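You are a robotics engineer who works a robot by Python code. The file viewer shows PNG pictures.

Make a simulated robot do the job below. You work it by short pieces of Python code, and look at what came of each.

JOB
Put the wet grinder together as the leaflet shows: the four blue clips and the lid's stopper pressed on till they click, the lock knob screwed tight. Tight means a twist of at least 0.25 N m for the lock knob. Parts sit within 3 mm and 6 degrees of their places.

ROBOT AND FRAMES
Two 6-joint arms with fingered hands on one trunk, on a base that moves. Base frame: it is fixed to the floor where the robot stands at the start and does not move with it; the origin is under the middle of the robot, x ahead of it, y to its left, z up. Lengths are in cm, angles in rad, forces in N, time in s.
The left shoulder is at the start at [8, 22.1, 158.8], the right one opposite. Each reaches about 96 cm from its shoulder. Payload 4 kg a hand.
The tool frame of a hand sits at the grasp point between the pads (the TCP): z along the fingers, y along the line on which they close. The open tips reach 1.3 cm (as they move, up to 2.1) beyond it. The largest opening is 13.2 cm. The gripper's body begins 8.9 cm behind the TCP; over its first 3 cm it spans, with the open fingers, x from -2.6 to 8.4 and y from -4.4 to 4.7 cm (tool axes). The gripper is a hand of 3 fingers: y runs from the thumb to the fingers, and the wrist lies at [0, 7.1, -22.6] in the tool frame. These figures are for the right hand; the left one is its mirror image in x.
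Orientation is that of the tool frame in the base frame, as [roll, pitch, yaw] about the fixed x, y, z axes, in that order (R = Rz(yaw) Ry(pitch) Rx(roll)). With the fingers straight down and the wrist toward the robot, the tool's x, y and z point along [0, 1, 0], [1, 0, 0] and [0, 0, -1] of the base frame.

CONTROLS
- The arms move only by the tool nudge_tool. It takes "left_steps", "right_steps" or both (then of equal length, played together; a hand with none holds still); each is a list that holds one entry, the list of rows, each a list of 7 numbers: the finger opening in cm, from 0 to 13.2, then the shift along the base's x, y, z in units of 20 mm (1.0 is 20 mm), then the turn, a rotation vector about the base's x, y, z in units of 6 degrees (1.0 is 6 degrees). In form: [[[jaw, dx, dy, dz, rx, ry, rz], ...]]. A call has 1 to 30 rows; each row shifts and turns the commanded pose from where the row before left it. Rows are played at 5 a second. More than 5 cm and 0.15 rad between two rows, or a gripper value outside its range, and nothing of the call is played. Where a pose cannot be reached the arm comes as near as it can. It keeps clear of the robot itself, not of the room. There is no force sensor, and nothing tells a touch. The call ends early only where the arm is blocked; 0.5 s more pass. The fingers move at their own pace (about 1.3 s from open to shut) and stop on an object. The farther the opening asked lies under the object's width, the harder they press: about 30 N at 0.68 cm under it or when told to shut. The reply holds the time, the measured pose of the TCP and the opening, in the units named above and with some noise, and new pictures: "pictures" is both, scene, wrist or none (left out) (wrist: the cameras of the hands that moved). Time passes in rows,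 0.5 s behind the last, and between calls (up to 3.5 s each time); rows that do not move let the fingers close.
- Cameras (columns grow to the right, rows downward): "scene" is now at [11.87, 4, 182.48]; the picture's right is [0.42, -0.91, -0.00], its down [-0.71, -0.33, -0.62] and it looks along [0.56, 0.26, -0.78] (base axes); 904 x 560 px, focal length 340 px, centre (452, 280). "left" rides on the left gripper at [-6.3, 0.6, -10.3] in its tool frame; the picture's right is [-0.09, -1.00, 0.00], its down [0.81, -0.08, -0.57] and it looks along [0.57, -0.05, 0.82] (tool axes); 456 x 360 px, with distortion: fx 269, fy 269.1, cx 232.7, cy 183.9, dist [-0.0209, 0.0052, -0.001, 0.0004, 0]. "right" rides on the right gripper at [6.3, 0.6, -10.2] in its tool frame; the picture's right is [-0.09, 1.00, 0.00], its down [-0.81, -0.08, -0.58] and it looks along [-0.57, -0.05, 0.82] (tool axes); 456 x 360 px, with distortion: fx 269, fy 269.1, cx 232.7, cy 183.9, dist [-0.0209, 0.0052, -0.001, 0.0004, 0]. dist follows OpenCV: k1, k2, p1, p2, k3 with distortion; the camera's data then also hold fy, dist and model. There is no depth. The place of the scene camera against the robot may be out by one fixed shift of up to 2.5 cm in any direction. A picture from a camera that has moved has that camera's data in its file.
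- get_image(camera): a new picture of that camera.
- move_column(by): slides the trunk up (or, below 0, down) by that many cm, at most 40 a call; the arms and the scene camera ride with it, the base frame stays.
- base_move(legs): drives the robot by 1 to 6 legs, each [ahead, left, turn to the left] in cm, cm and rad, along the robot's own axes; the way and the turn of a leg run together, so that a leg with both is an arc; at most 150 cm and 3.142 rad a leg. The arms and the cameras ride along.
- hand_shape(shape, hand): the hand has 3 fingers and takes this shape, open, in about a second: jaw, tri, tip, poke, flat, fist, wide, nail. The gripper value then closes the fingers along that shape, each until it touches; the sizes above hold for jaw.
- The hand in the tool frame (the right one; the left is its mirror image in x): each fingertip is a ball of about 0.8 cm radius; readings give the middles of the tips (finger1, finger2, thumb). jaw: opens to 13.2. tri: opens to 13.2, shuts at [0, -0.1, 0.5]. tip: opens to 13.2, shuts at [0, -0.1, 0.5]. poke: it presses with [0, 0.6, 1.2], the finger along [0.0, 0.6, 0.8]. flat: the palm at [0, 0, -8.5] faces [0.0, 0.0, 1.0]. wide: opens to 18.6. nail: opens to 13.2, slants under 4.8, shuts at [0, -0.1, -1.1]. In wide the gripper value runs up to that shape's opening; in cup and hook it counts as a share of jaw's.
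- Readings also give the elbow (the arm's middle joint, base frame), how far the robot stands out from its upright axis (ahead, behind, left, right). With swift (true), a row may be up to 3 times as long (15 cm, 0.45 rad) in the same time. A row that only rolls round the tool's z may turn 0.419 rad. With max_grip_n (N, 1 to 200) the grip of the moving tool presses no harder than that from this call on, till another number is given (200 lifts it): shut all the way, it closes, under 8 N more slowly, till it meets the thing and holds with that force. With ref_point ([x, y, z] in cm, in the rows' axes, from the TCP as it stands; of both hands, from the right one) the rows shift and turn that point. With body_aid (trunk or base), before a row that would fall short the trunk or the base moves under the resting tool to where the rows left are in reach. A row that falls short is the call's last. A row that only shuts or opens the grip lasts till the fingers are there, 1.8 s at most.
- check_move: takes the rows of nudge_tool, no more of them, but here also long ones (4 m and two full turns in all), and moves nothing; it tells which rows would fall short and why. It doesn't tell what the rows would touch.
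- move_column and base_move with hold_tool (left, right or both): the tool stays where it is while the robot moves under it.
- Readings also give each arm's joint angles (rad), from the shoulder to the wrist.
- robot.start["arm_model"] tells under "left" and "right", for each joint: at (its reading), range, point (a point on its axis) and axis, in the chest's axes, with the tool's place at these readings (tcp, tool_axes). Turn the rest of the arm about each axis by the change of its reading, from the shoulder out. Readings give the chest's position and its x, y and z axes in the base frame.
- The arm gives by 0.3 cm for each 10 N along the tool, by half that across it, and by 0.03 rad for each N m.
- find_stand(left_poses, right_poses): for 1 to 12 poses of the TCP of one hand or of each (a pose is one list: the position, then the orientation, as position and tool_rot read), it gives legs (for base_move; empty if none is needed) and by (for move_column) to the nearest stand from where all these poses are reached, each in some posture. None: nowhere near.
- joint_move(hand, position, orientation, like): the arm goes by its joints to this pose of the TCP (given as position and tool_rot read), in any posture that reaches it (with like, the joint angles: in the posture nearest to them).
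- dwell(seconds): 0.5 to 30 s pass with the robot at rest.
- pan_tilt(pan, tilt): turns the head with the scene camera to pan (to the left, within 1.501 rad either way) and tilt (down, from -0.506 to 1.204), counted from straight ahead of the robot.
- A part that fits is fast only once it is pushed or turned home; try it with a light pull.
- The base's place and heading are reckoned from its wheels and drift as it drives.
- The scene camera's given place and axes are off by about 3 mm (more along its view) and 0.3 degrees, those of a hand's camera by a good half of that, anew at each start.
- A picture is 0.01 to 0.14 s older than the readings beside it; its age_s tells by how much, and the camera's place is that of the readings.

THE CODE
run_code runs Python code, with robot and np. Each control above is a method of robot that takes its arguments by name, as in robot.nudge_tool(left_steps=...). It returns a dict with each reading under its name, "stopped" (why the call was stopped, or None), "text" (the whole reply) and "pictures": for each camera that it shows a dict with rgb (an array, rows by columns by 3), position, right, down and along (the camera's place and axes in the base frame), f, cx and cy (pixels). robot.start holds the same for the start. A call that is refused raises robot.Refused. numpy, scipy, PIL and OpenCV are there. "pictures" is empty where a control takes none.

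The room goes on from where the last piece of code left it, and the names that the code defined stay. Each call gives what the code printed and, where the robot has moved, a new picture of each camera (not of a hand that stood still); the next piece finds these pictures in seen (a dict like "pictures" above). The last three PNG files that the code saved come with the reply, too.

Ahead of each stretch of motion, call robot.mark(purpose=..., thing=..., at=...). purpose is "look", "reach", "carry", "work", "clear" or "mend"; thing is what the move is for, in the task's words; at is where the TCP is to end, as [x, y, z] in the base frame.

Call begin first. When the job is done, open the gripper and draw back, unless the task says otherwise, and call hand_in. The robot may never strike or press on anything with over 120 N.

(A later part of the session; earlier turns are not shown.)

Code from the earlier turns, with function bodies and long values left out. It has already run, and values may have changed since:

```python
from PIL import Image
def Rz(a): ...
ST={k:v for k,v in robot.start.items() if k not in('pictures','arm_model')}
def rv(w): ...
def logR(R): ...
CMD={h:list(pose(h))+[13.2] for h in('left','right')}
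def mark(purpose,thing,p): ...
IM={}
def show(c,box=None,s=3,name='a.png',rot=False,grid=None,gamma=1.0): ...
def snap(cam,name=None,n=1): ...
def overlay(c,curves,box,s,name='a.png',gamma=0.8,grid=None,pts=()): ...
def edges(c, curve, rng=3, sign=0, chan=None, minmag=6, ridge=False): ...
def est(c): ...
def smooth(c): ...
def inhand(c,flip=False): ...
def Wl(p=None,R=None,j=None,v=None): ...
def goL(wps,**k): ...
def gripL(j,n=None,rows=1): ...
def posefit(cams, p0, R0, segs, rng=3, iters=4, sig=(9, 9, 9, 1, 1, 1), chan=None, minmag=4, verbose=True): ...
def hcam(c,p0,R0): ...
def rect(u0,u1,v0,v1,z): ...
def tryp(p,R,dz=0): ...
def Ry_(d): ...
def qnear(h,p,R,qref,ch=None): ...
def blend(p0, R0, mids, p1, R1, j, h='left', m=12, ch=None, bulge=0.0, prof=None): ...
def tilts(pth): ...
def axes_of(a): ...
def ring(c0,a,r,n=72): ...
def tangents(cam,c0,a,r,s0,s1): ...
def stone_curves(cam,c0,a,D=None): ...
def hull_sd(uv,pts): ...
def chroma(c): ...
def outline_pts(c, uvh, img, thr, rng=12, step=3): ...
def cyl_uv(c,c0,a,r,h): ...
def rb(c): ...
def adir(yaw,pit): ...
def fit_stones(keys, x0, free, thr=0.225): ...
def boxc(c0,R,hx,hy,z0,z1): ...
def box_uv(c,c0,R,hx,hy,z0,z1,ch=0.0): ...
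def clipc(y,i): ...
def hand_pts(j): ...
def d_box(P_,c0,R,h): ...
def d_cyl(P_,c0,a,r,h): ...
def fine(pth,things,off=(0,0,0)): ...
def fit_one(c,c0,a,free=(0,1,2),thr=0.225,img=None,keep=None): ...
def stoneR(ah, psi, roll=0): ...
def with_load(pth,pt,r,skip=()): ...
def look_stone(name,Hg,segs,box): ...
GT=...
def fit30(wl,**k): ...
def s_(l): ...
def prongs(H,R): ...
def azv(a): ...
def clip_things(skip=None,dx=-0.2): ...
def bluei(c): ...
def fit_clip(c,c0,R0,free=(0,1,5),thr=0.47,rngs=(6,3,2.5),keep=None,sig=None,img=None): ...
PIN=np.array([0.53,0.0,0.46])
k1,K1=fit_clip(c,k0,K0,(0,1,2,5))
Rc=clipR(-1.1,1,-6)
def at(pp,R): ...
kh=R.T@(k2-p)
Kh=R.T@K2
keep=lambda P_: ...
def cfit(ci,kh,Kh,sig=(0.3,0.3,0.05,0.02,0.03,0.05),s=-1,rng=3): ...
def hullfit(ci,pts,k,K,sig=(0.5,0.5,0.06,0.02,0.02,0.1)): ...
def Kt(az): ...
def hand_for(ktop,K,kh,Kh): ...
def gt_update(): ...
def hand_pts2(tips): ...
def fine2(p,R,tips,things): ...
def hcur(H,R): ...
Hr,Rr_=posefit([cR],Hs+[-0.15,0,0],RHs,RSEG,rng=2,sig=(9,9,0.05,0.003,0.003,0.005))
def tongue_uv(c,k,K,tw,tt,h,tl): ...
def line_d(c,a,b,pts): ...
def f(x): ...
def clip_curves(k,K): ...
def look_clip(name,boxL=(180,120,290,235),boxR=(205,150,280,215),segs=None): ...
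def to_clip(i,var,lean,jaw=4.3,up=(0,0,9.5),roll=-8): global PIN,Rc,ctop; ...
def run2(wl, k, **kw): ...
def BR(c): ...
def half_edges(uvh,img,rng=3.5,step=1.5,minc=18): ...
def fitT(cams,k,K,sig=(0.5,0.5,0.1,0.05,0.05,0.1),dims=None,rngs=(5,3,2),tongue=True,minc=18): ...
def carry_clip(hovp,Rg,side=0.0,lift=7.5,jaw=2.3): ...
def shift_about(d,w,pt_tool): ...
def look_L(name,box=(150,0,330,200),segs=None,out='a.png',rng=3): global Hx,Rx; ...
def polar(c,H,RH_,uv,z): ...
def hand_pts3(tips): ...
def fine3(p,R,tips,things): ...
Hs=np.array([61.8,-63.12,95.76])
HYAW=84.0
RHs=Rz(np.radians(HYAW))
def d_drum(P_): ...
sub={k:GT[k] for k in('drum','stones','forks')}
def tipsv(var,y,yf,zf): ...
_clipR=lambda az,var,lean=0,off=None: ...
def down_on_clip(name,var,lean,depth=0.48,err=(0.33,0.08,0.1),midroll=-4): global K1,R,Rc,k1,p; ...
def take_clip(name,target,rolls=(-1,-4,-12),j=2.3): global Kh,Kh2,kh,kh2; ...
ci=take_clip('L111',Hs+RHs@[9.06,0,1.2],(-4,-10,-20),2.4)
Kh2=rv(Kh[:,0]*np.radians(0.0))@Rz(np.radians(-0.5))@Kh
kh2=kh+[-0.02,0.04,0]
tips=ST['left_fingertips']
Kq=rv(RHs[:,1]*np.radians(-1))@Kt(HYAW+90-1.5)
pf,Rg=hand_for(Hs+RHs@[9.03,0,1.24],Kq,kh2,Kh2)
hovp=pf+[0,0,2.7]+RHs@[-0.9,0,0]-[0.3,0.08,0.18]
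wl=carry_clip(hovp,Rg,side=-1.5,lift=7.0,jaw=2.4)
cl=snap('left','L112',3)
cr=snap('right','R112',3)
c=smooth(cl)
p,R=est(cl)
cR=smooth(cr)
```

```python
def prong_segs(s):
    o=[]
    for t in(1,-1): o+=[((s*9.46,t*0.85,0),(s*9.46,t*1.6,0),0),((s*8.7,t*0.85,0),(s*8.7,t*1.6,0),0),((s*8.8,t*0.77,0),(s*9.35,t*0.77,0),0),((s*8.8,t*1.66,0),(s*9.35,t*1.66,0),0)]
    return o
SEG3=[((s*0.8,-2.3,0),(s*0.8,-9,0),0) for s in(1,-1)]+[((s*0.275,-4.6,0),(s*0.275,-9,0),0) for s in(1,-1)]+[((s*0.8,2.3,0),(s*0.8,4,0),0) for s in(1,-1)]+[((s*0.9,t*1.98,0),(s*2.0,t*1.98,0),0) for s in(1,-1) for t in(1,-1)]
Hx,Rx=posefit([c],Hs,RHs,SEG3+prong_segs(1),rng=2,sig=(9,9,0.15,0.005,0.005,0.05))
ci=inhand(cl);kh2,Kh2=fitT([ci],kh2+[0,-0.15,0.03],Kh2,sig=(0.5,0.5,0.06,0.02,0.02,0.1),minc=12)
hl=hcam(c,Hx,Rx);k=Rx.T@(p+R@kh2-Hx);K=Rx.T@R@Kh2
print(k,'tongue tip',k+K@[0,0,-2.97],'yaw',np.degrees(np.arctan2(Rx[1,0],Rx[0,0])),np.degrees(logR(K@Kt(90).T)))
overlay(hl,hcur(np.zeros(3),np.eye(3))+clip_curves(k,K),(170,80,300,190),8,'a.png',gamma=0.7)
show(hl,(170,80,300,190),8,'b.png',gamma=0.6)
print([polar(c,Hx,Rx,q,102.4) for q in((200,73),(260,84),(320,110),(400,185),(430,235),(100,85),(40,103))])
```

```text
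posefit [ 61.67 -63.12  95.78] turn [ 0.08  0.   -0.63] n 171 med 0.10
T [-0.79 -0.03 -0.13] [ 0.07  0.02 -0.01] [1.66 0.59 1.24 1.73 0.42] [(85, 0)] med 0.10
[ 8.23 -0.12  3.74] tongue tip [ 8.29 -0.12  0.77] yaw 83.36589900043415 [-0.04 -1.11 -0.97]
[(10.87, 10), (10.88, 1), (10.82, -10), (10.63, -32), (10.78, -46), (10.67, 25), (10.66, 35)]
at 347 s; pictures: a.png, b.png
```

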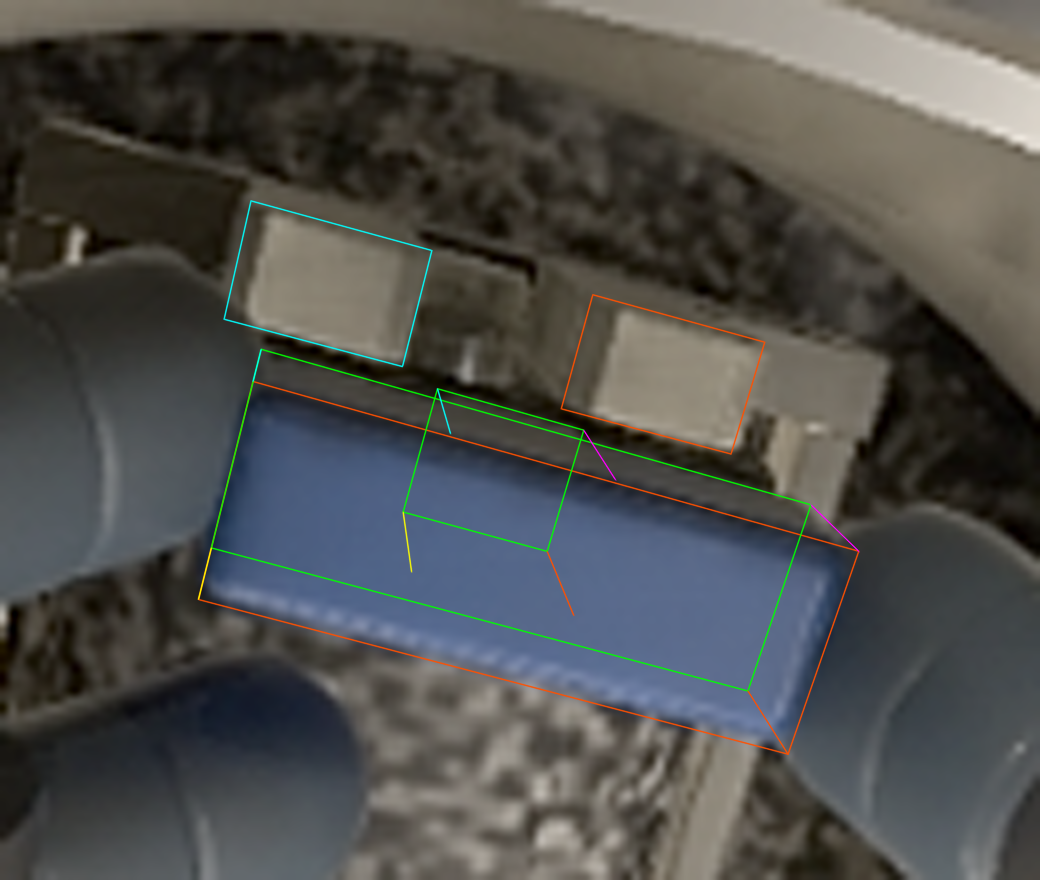

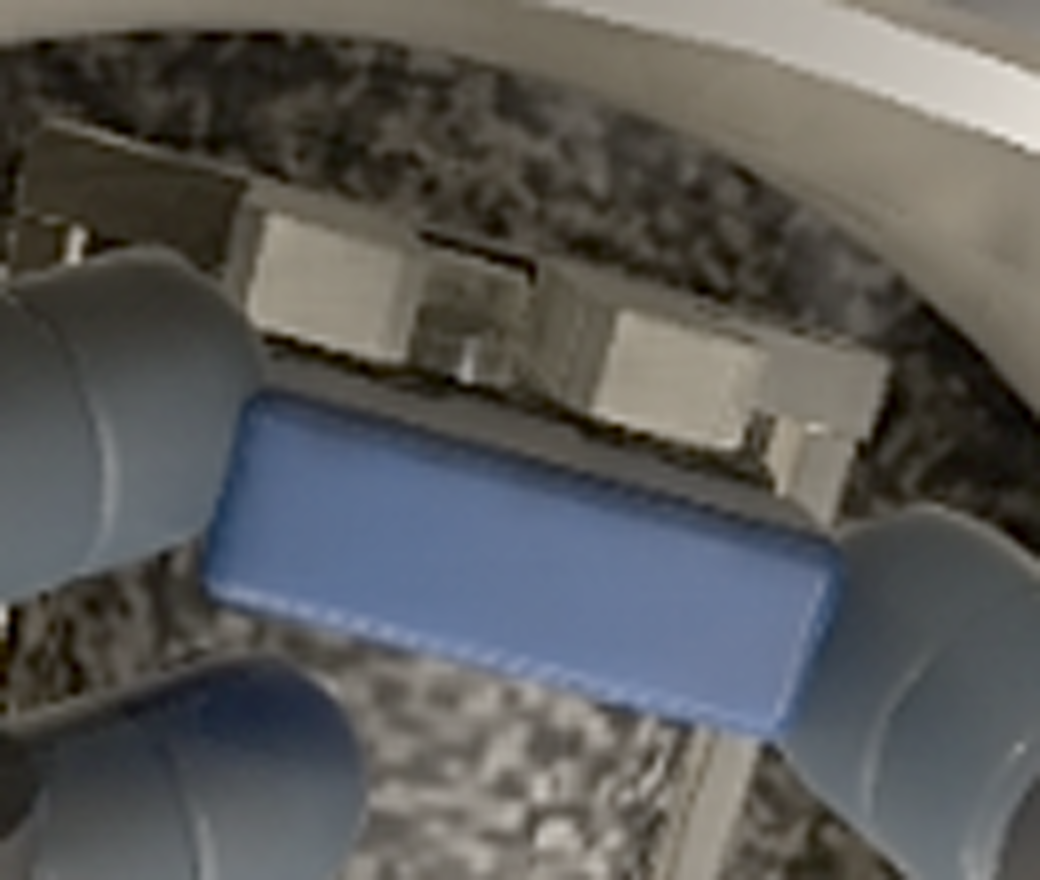

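```python
Hs=Hx.copy();RHs=Rx.copy();gt_update();sub={k_:GT[k_] for k_ in('drum','stones','forks')}
d=Rx@[9.04-k[0],-k[1],0];c0=CMD['left'][0].copy()
for dz in(0,-1.85,-2.5): print(fine3(p+d+[0,0,dz]+R@[-0.07,0,0],R,ST['left_fingertips'],sub))
r=goL([Wl(c0+d+[0,0,-0.2],None,None,0.4),Wl(c0+d+[0,0,-1.8],None,None,0.35)],skip=('gdrum','shaft'),blend=2)
hl,k,K=look_L('L113',(150,80,310,300),SEG3)
kf,Kf=fitT([hl],k,K,sig=(0.2,0.3,0.05,0.02,0.02,0.05),tongue=False,rngs=(3,2),minc=12)
```

```text
{'drum': (0.36, 'f-', 0), 'stones': (2.1, 'f+', 0), 'forks': (2.27, 'f+', 0)}
{'drum': (0.24, 'th', 15), 'stones': (0.32, 'f+', 0), 'forks': (0.55, 'f-', 0)}
{'drum': (0.24, 'th', 15), 'stones': (-0.29, 'f+', 0), 'forks': (-0.0, 'f-', 0)}
left rows 9 ikerr 0.00@8 margins [1.47 1.41 0.57 2.04 0.7  0.98] maxdq 0.02 qend [-0.39  0.75  0.6  -0.82 -1.26 -1.97] {}
left at [ 62.77 -54.9   97.43] err [0.22 0.1  0.08] rot [ 0.17 -0.01 -0.09] jaw 2.42 t 349.7
posefit [ 61.64 -63.1   95.81] turn [ 0.05  0.   -0.08] n 139 med 0.09
by hand [ 9.02 -0.01  1.88] tip [ 9.08 -0.02 -1.09] turn [-0.06 -1.12 -0.88] err [0.2  0.13 0.  ] [[-1.24, 2.25, 0.62], [1.2, 1.54, 0.45], [0.01, -2.25, 0.4]]
T [9.02 0.   1.88] [ 0.09  0.   -0.18] [1.66 0.59 1.24 1.73 0.42] [(82, 0)] med 0.09
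at 350 s; pictures: scene, left, a.png
```

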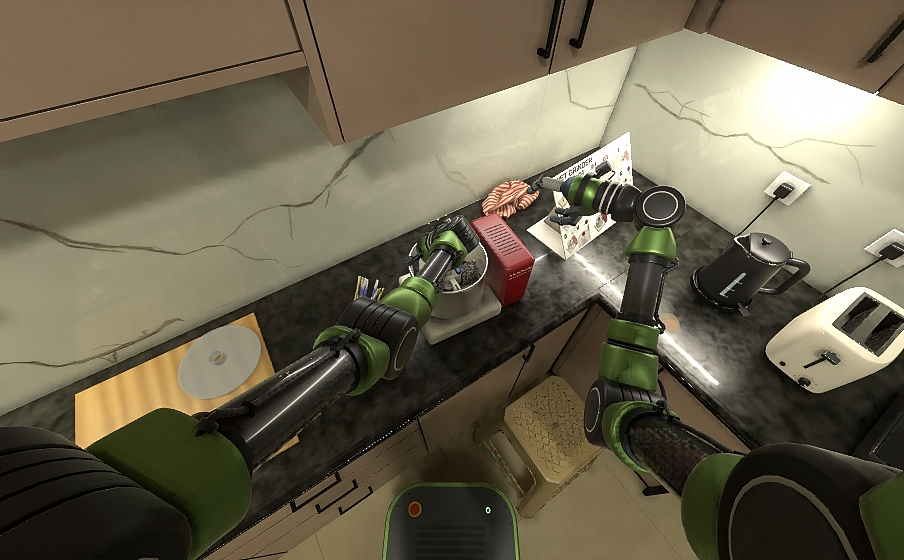

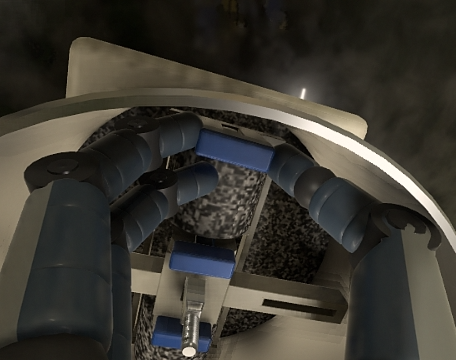

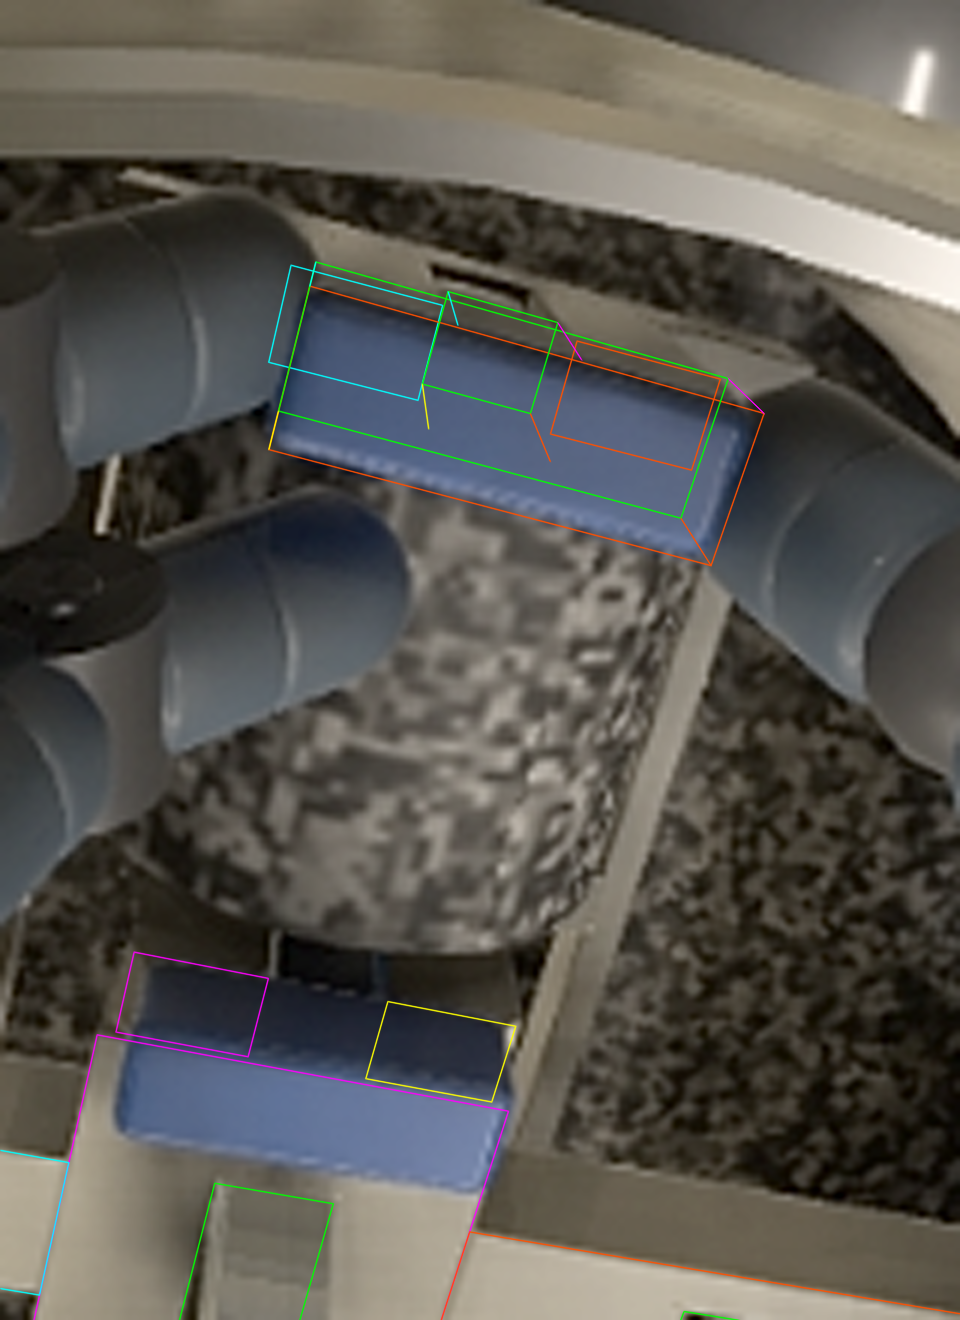

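```python
c0=CMD['left'][0].copy();d=Rx@[0.03,0,0];mark('work','blue clip',c0+d+[0,0,-0.7])
r=goL([Wl(c0+d+[0,0,-1.3],None,None,0.25)],skip=('gdrum','shaft'))
SEG4=SEG3
def look_O(name,box):
    global Hx,Rx
    cl=snap('left','L'+name,3);cr=snap('right','R'+name,3);c=smooth(cl);p,R=est(cl)
    H_,R_=posefit([c],Hs,RHs,SEG4,rng=4,sig=(9,9,0.15,0.05,0.02,0.05))
    hl=hcam(c,H_,R_);k=R_.T@(p+R@kh2-H_);K=R_.T@R@Kh2
    print('by hand',k,'turn',np.degrees(logR(K@Kt(90).T)),'err',p-CMD['left'][0],ST['left_fingertips'])
    kf,Kf=fitT([hl],k,K,sig=(0.2,0.3,0.2,0.02,0.02,0.05),tongue=False,rngs=(4,2),minc=12)
    overlay(hl,hcur(np.zeros(3),np.eye(3))+clip_curves(kf,Kf)+[rect(-9.45,9.45,-3.7,3.7,-3.8)],box,int(900/(box[2]-box[0])),'a.png',gamma=0.7);return hl,k,K
hl,k,K=look_O('114',(130,80,330,340))
Image.fromarray(np.hstack([show(IM[n],(190,140,290,240),7,None,gamma=0.8) for n in('R112','R114')])).save('b.png')
```

```text
left rows 8 ikerr 0.00@0 margins [1.48 1.38 0.46 2.03 0.74 1.03] maxdq 0.02 qend [-0.39  0.79  0.5  -0.84 -1.22 -1.92] {}
left at [ 62.96 -55.04  96.83] err [ 0.41 -0.07  0.78] rot [-0.    0.03 -0.19] jaw 2.62 t 352.0
posefit [ 61.74 -63.07  95.85] turn [-0.85  0.19  0.05] n 104 med 0.42
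by hand [ 8.91 -0.11  1.45] turn [-0.2  -1.76 -1.12] err [0.36 0.03 0.78] [[-1.24, 2.25, 0.62], [1.21, 1.02, 0.01], [0.01, -2.25, 0.4]]
T [ 8.9  -0.07  1.48] [ 0.06 -0.01 -0.96] [1.66 0.59 1.24 1.73 0.42] [(85, 0)] med 0.11
at 352 s; pictures: scene, left, a.png, b.png
```

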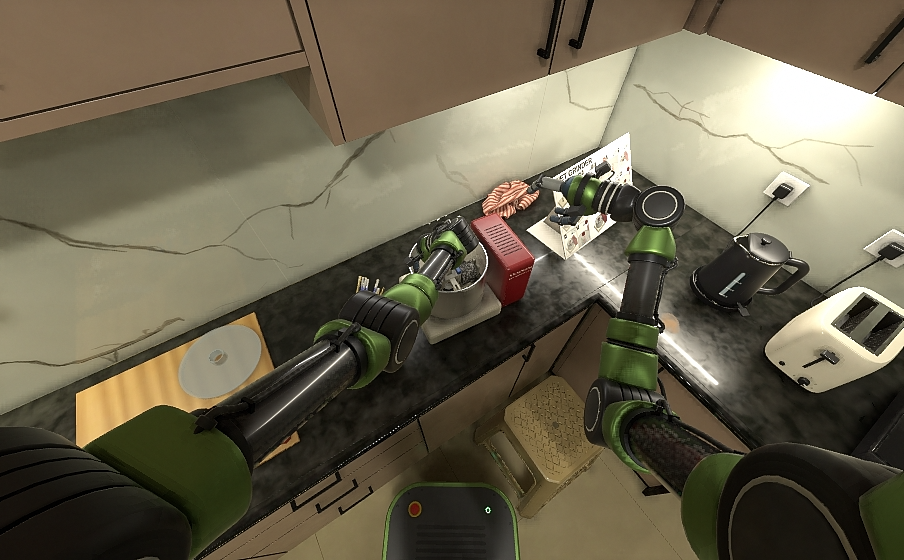

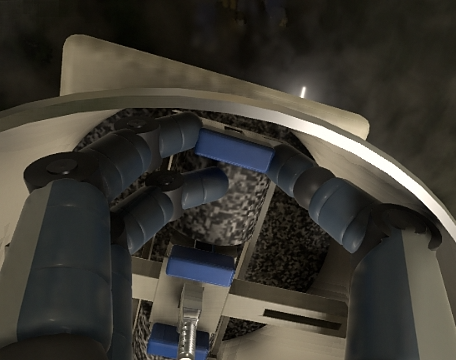

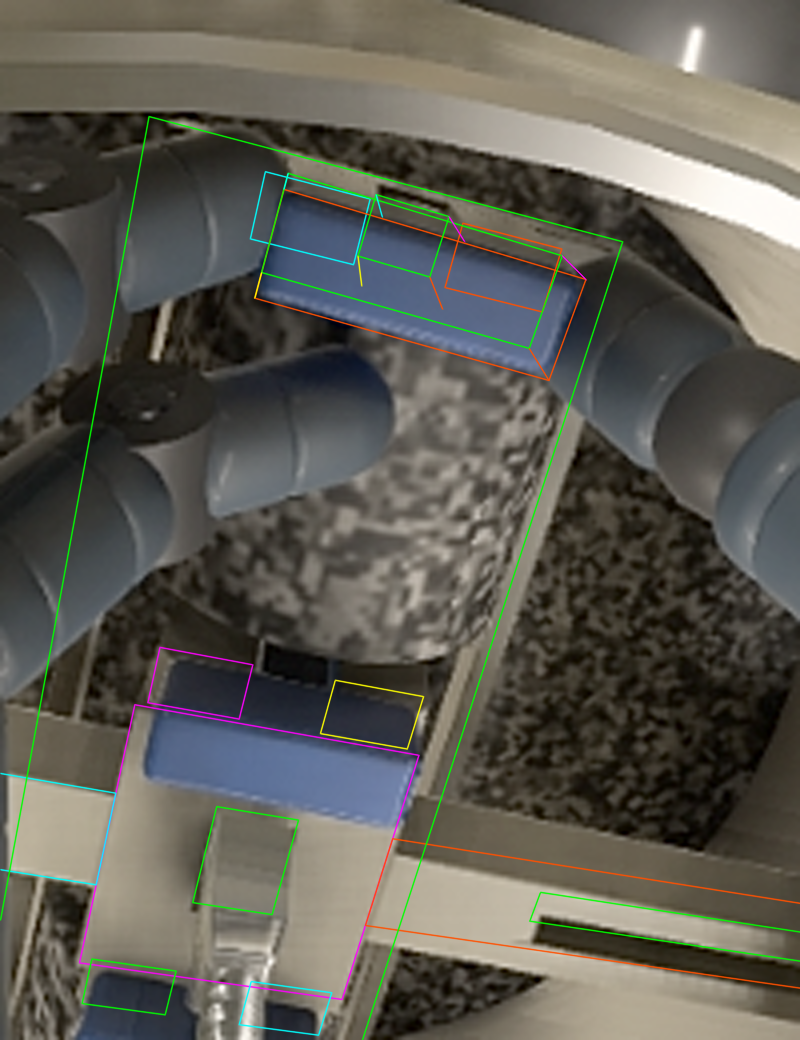

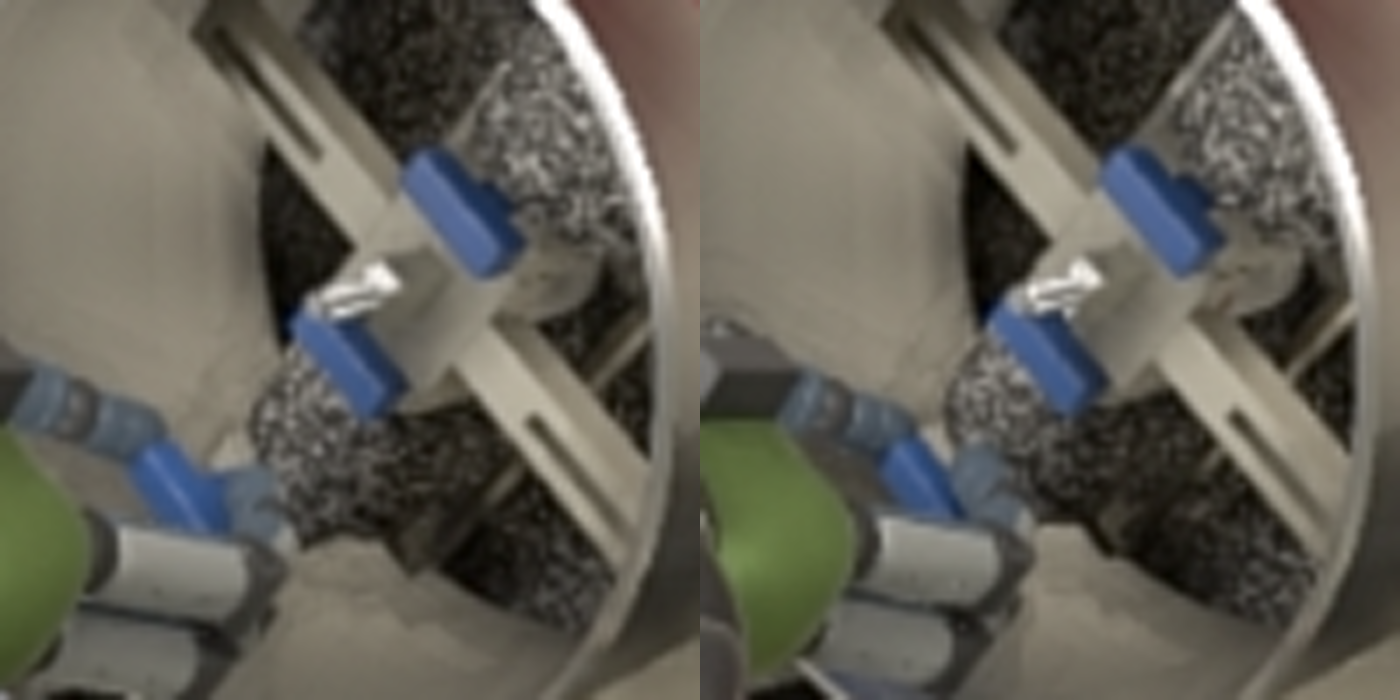

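```python
c=smooth(IM['L114']);p,R=est(IM['L114'])
best=None
for yw in(-3,-2,-1):
    H_,R_=posefit([c],Hs+[0.1,-0.05,0],Rz(np.radians(yw))@RHs,SEG3,rng=2,sig=(9,9,0.15,0.05,0.02,0.05))
    print(np.degrees(np.arctan2(R_[1,0],R_[0,0])))
H_,R_=posefit([c],Hs+[0.1,-0.05,0],Rz(np.radians(-2))@RHs,SEG3,rng=2,sig=(9,9,0.15,0.05,0.02,0.05))
hl=hcam(c,H_,R_);k=R_.T@(p+R@kh2-H_);K=R_.T@R@Kh2;print(k,np.degrees(logR(K@Kt(90).T)))
overlay(hl,hcur(np.zeros(3),np.eye(3))+clip_curves(k,K)+clip_curves(np.array([2.7,0,1.24]),Kt(90))[:2],(130,80,350,360),4,'a.png',gamma=0.7)
Image.fromarray(np.hstack([show(IM[n],(180,100,300,190),7,None,gamma=0.6) for n in('L113','L114')])).save('b.png')
```

```text
posefit [ 61.73 -63.16  95.94] turn [-0.76 -1.26  1.23] n 136 med 0.08
81.5921525057715
posefit [ 61.73 -63.06  95.96] turn [-0.87 -0.61  1.05] n 56 med 0.17
82.413087445524
posefit [ 61.74 -63.07  95.85] turn [-0.9   0.32  0.94] n 105 med 0.40
83.30291888012518
posefit [ 61.73 -63.06  95.96] turn [-0.87 -0.61  1.05] n 56 med 0.17
[8.91 0.02 1.33] [ 0.62 -1.67 -0.13]
at 352 s; pictures: a.png, b.png
```

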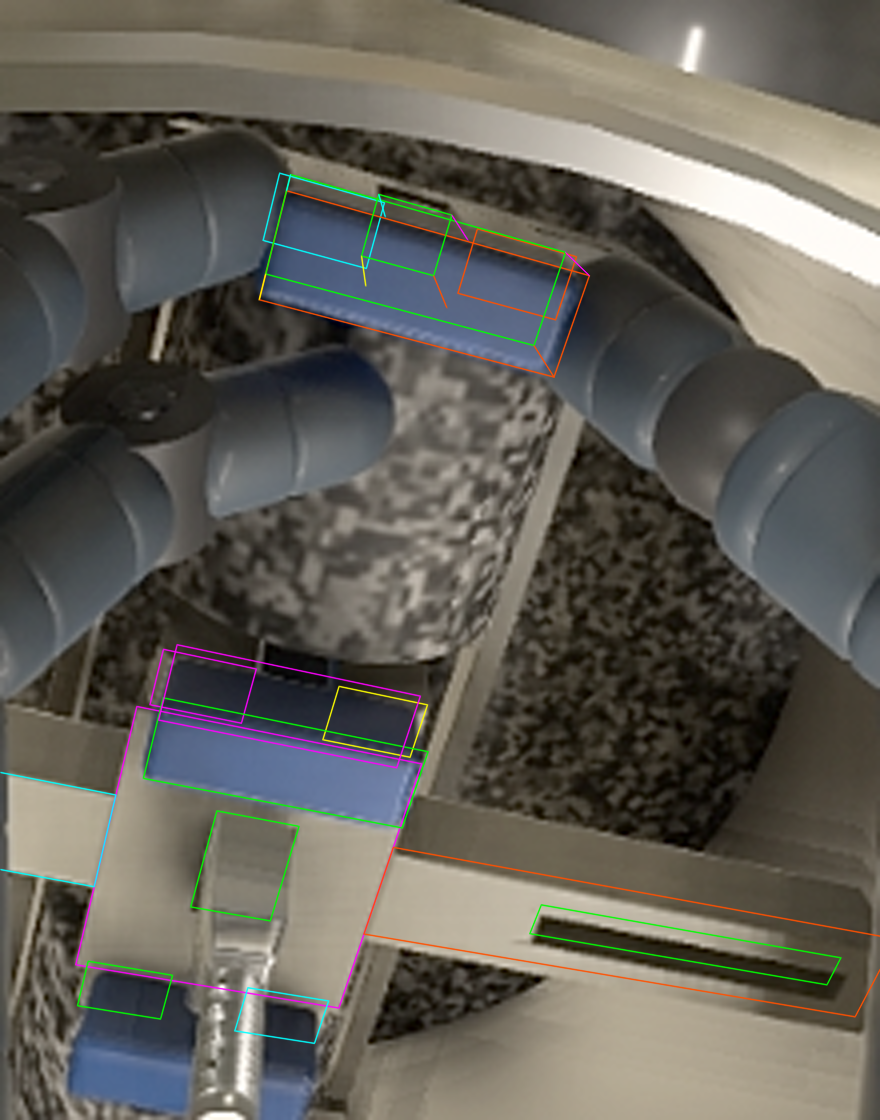

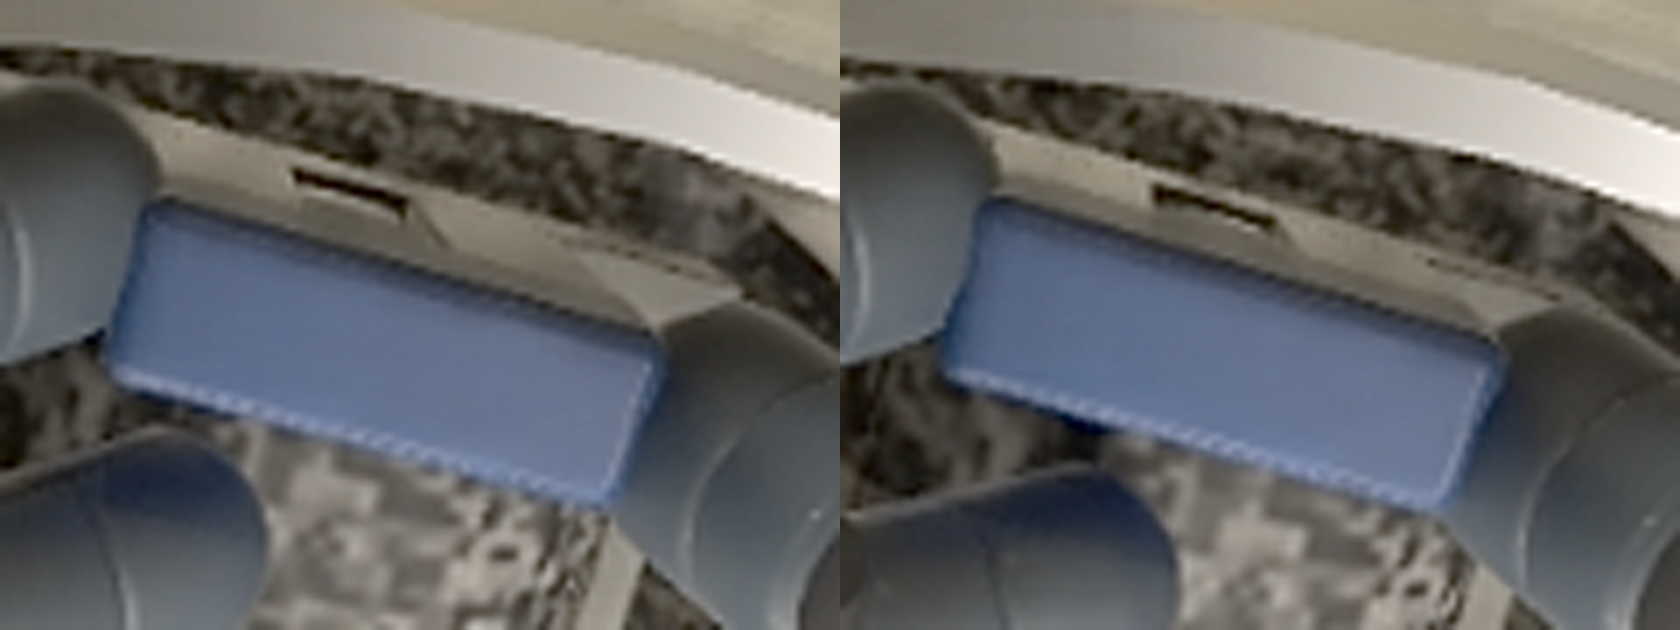

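```python
Hs2,RHs2=posefit([c],Hs+[0.1,-0.05,0],Rz(np.radians(-3))@RHs,SEG3,rng=2,sig=(9,9,0.15,0.05,0.02,0.05))
def look_O(name,box,u0=2.7):
    global Hs2,RHs2
    cl=snap('left','L'+name,3);cr=snap('right','R'+name,3);c=smooth(cl);p,R=est(cl);C_=[]
    for yw in(-1.5,0,1.5):
        H_,R_=posefit([c],Hs2,Rz(np.radians(yw))@RHs2,SEG4,rng=2.5,sig=(9,9,0.2,0.05,0.02,0.05),verbose=False)
        hl=hcam(c,H_,R_);n=0
        for a,b,_ in SEG4:
            a,b=np.array(a,float),np.array(b,float);n+=len(edges(hl,a+(b-a)*np.linspace(0.1,0.9,12)[:,None],0.8,0,None,4))
        C_.append((n,H_,R_))
    n,Hs2,RHs2=max(C_,key=lambda t:t[0]);hl=hcam(c,Hs2,RHs2);k=RHs2.T@(p+R@kh2-Hs2);K=RHs2.T@R@Kh2
    print('holder',Hs2,np.degrees(logR(RHs2@Rz(np.radians(83)).T)),[t[0] for t in C_])
    print('by hand',k,'turn',np.degrees(logR(K@Kt(90).T)),'err',p-CMD['left'][0],ST['left_fingertips'])
    kf,Kf=fitT([hl],k,K,sig=(0.2,0.3,0.2,0.02,0.02,0.05),tongue=False,rngs=(4,2),minc=12)
    overlay(hl,hcur(np.zeros(3),np.eye(3))+clip_curves(kf,Kf),box,int(900/(box[2]-box[0])),'a.png',gamma=0.7);return hl,k,K
r=goL([Wl(CMD['left'][0]+[0,0.05,-0.45],None,None,0.25)],skip=('gdrum','shaft'))
hl,k,K=look_O('115',(130,80,350,360))
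Image.fromarray(np.hstack([show(IM[n],(180,100,300,190),7,None,gamma=0.6) for n in('L114','L115')])).save('b.png')
Image.fromarray(np.hstack([show(IM[n],(190,140,290,240),5,None,gamma=0.8) for n in('R112','R114','R115')])).save('c.png')
```

```text
posefit [ 61.73 -63.16  95.94] turn [-0.76 -1.26  1.23] n 136 med 0.08
left rows 4 ikerr 0.00@3 margins [1.48 1.32 0.33 2.01 0.82 1.12] maxdq 0.02 qend [-0.39  0.85  0.36 -0.86 -1.17 -1.86] {}
left at [ 62.94 -55.02  96.68] err [ 0.38 -0.11  1.08] rot [-0.15 -0.26 -0.09] jaw 2.67 t 353.3
holder [ 61.68 -63.02  96.09] [-1.11 -2.95 -1.77] [103, 104, 72]
by hand [8.91 0.02 1.02] turn [ 2.74 -1.65  1.05] err [ 0.45 -0.    1.06] [[-1.24, 2.25, 0.62], [1.19, 0.7, -0.19], [0.01, -2.09, 0.41]]
T [8.94 0.08 1.13] [ 0.25 -0.02 -1.91] [1.66 0.59 1.24 1.73 0.42] [(83, 0)] med 0.11
at 353 s; pictures: scene, a.png, b.png, c.png
```

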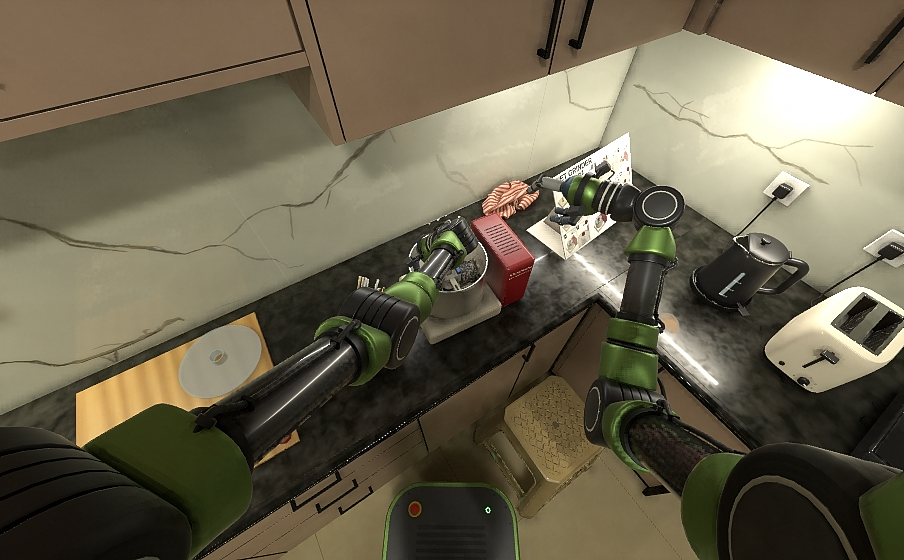

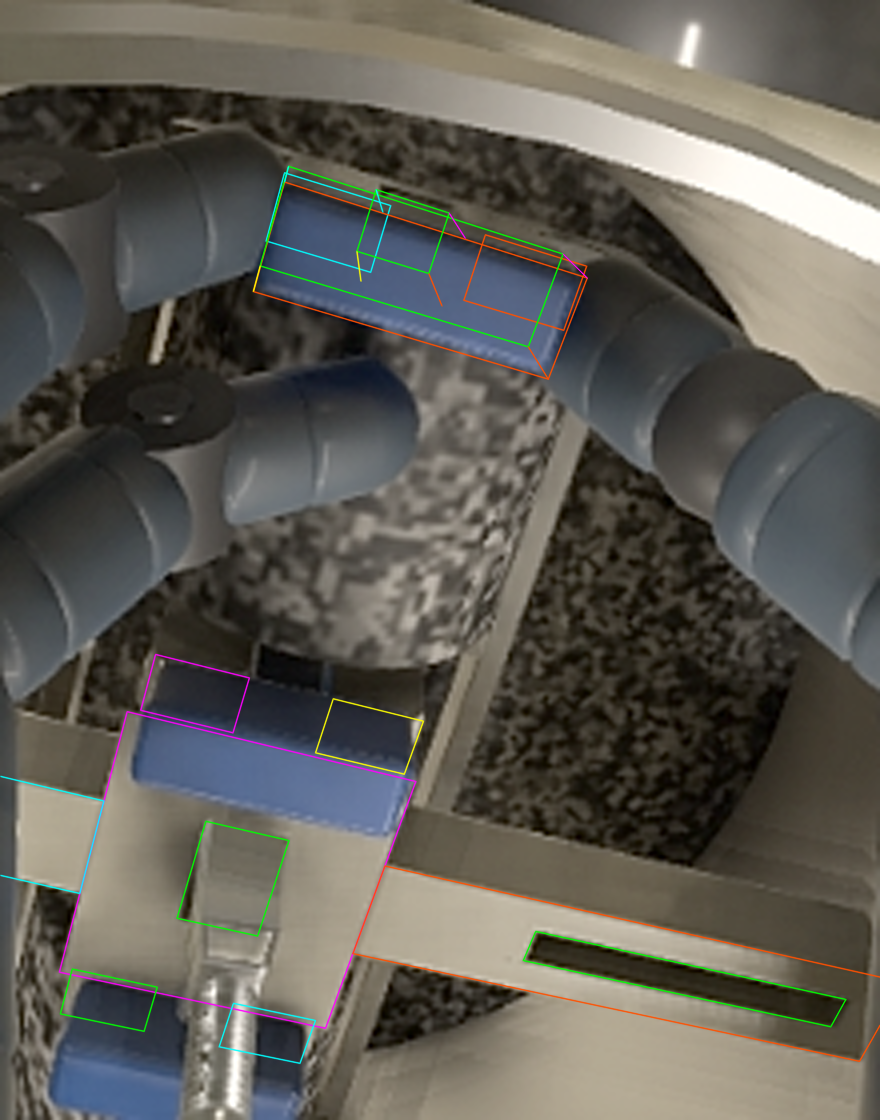

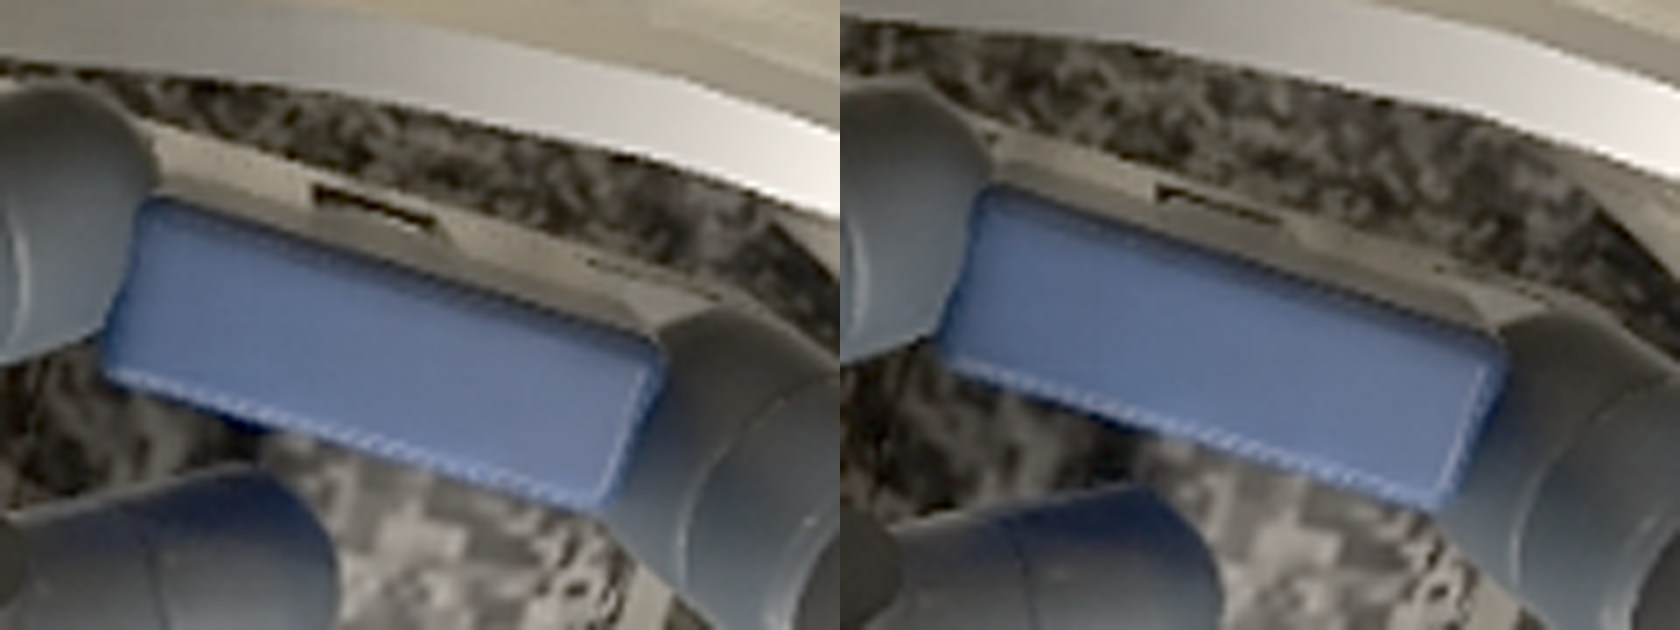

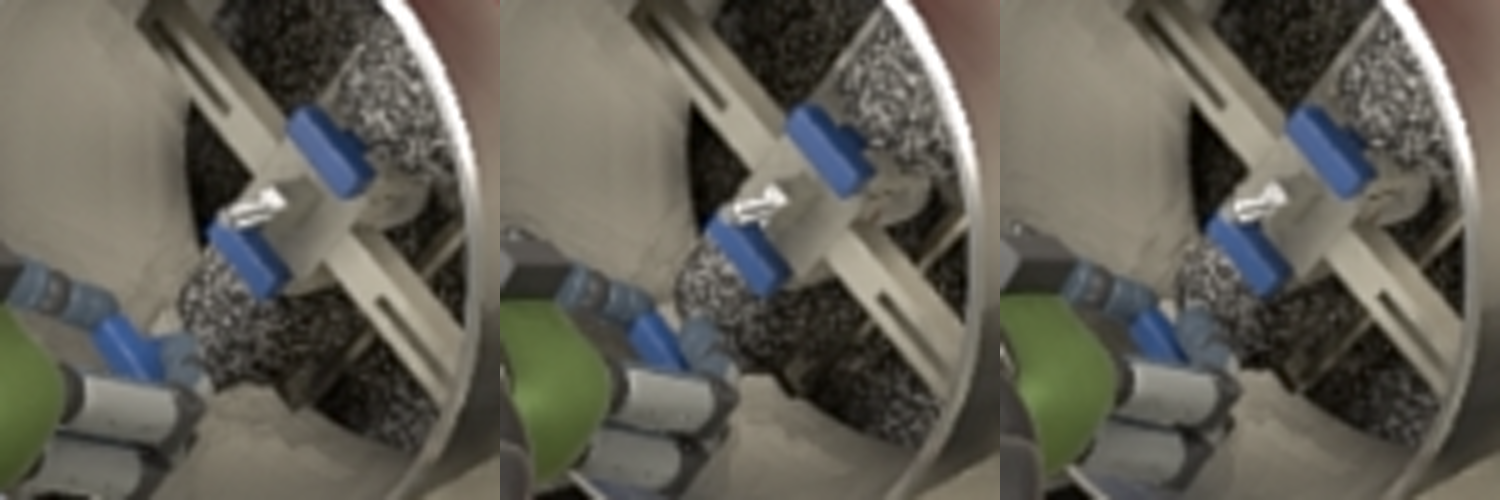

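```python
import inspect
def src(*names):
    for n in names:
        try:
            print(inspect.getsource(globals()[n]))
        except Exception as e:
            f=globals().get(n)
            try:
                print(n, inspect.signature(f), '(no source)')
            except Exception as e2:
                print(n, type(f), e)
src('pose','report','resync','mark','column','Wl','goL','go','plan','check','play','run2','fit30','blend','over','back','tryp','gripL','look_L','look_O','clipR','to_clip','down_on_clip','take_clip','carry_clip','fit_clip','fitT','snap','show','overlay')
print(CMD)
```

```text
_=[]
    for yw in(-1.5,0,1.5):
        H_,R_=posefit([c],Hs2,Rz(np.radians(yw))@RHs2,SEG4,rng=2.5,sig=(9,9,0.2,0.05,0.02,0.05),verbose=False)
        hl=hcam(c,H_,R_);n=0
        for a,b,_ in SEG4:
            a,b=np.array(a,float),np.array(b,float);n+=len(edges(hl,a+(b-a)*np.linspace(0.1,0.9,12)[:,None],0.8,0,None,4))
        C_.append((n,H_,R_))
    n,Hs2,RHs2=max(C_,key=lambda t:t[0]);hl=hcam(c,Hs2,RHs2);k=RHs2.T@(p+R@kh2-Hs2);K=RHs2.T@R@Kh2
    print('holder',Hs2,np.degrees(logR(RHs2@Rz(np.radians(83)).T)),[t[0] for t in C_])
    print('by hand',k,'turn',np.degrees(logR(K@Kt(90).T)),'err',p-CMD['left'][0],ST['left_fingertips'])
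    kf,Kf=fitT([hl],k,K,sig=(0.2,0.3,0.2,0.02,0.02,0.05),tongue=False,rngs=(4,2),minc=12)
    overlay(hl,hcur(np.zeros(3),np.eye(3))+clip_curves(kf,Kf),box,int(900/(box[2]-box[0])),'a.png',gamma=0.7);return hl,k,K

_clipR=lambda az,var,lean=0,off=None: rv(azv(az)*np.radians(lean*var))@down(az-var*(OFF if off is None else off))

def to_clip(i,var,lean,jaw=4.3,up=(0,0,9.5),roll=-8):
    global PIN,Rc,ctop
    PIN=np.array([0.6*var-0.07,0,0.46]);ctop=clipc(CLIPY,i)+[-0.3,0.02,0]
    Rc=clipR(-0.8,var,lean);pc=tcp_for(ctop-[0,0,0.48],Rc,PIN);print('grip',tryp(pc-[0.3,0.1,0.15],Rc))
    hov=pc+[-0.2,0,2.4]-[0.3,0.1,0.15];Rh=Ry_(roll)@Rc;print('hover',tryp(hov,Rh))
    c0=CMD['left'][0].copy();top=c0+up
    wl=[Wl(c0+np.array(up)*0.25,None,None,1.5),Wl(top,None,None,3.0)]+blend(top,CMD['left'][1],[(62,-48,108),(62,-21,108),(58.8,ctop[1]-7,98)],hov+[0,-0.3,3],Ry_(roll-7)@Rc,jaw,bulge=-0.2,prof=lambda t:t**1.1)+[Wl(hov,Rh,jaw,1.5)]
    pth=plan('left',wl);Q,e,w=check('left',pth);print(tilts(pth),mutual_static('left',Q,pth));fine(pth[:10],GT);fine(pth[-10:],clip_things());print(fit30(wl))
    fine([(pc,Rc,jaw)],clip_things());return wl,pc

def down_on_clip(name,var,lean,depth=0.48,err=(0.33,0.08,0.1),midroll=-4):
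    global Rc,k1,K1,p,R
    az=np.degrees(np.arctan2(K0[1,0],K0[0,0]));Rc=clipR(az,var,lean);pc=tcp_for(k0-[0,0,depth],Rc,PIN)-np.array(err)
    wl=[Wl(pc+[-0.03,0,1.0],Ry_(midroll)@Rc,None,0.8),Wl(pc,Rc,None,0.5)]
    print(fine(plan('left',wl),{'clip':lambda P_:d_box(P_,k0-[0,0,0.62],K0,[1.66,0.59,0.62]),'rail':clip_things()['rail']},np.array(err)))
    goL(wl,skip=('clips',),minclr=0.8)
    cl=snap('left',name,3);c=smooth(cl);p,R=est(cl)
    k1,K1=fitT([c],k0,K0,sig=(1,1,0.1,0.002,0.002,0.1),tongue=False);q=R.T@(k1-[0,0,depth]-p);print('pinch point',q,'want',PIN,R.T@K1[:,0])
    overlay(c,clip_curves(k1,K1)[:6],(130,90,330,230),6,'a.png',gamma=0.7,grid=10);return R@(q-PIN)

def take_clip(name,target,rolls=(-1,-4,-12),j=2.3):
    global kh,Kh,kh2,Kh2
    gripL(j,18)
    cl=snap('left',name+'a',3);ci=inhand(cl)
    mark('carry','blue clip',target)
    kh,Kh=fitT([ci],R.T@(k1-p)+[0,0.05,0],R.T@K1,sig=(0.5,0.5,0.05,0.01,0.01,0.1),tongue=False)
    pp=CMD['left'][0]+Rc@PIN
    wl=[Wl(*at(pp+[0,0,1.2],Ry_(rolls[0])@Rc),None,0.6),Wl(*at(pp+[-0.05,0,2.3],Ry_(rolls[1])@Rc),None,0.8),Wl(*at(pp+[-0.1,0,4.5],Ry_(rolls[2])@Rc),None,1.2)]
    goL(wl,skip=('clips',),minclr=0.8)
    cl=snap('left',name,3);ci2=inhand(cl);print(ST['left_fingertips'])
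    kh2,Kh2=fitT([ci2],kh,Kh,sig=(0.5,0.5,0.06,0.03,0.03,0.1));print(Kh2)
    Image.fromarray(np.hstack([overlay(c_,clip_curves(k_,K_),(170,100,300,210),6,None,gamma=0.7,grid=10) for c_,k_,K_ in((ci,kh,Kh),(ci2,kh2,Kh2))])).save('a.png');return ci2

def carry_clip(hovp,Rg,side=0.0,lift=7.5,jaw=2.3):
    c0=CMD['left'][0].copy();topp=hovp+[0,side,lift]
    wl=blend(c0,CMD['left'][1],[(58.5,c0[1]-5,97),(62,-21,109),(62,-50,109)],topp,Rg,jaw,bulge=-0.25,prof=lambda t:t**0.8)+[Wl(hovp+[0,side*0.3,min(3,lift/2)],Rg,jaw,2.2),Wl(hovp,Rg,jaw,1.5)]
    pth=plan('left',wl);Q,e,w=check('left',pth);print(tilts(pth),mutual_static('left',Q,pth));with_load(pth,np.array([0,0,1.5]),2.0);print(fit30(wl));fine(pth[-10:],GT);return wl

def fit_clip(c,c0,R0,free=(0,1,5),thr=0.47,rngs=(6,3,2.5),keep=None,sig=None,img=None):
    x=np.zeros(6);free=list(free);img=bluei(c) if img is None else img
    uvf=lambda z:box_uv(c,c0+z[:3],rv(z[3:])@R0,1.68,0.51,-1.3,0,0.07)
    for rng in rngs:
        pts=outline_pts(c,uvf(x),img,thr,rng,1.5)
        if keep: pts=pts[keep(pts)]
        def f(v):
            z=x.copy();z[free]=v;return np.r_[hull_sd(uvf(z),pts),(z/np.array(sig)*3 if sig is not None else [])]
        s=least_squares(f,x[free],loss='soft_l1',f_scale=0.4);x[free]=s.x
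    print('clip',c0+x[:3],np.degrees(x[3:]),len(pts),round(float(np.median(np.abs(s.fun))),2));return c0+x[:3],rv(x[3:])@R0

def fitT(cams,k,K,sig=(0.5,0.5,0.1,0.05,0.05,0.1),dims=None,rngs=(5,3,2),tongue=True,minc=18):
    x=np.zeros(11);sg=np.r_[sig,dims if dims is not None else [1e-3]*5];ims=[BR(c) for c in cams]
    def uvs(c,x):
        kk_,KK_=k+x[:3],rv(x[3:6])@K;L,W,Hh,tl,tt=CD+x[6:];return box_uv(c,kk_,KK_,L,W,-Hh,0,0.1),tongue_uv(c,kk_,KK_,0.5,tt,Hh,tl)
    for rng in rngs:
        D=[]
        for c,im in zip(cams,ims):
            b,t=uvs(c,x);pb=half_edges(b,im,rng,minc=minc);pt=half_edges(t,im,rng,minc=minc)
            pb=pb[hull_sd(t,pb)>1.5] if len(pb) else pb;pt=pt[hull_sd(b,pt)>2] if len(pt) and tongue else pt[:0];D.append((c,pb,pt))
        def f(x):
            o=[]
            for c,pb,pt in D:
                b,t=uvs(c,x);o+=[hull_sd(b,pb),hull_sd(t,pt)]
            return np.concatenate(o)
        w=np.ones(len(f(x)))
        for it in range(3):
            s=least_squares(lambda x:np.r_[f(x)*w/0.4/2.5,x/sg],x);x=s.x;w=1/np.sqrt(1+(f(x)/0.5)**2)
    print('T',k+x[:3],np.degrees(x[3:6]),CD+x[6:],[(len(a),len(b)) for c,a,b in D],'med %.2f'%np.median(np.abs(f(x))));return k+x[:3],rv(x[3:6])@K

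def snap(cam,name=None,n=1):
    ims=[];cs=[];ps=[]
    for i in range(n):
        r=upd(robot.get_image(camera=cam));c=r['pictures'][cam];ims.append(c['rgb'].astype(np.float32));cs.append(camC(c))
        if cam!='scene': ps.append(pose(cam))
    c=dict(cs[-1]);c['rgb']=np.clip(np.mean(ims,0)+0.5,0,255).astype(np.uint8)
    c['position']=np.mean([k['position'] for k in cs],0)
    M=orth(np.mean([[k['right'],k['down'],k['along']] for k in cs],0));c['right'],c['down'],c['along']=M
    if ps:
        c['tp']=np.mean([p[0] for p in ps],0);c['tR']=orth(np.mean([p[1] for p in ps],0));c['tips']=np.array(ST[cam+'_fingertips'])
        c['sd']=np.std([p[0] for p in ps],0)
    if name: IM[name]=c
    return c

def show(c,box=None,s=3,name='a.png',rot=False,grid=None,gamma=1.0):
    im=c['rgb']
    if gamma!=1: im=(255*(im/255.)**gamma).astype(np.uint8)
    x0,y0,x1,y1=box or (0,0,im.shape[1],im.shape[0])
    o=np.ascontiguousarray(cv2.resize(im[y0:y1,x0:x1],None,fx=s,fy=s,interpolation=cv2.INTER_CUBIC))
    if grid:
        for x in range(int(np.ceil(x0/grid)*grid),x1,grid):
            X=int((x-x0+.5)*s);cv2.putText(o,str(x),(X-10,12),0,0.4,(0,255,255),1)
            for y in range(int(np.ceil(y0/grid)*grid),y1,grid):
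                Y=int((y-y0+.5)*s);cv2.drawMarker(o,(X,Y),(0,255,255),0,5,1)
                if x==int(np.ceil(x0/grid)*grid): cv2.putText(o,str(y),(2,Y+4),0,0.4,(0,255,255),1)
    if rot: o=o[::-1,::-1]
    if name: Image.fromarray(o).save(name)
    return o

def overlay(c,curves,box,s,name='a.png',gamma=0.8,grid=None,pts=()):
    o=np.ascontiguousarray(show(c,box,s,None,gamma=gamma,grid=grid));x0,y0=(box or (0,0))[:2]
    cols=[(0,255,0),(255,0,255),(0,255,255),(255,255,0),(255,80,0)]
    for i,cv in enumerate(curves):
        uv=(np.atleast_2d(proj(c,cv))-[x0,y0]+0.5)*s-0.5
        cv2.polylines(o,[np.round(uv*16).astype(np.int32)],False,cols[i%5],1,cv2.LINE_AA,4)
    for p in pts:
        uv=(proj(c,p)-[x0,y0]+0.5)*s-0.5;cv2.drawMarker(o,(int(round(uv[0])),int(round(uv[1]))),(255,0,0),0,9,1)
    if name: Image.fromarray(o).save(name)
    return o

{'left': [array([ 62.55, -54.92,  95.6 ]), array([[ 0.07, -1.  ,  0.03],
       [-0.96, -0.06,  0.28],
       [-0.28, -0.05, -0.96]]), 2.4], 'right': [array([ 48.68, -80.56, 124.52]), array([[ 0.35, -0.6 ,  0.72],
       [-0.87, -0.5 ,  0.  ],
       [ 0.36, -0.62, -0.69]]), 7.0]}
at 353 s; pictures: none, as the robot has not moved
```

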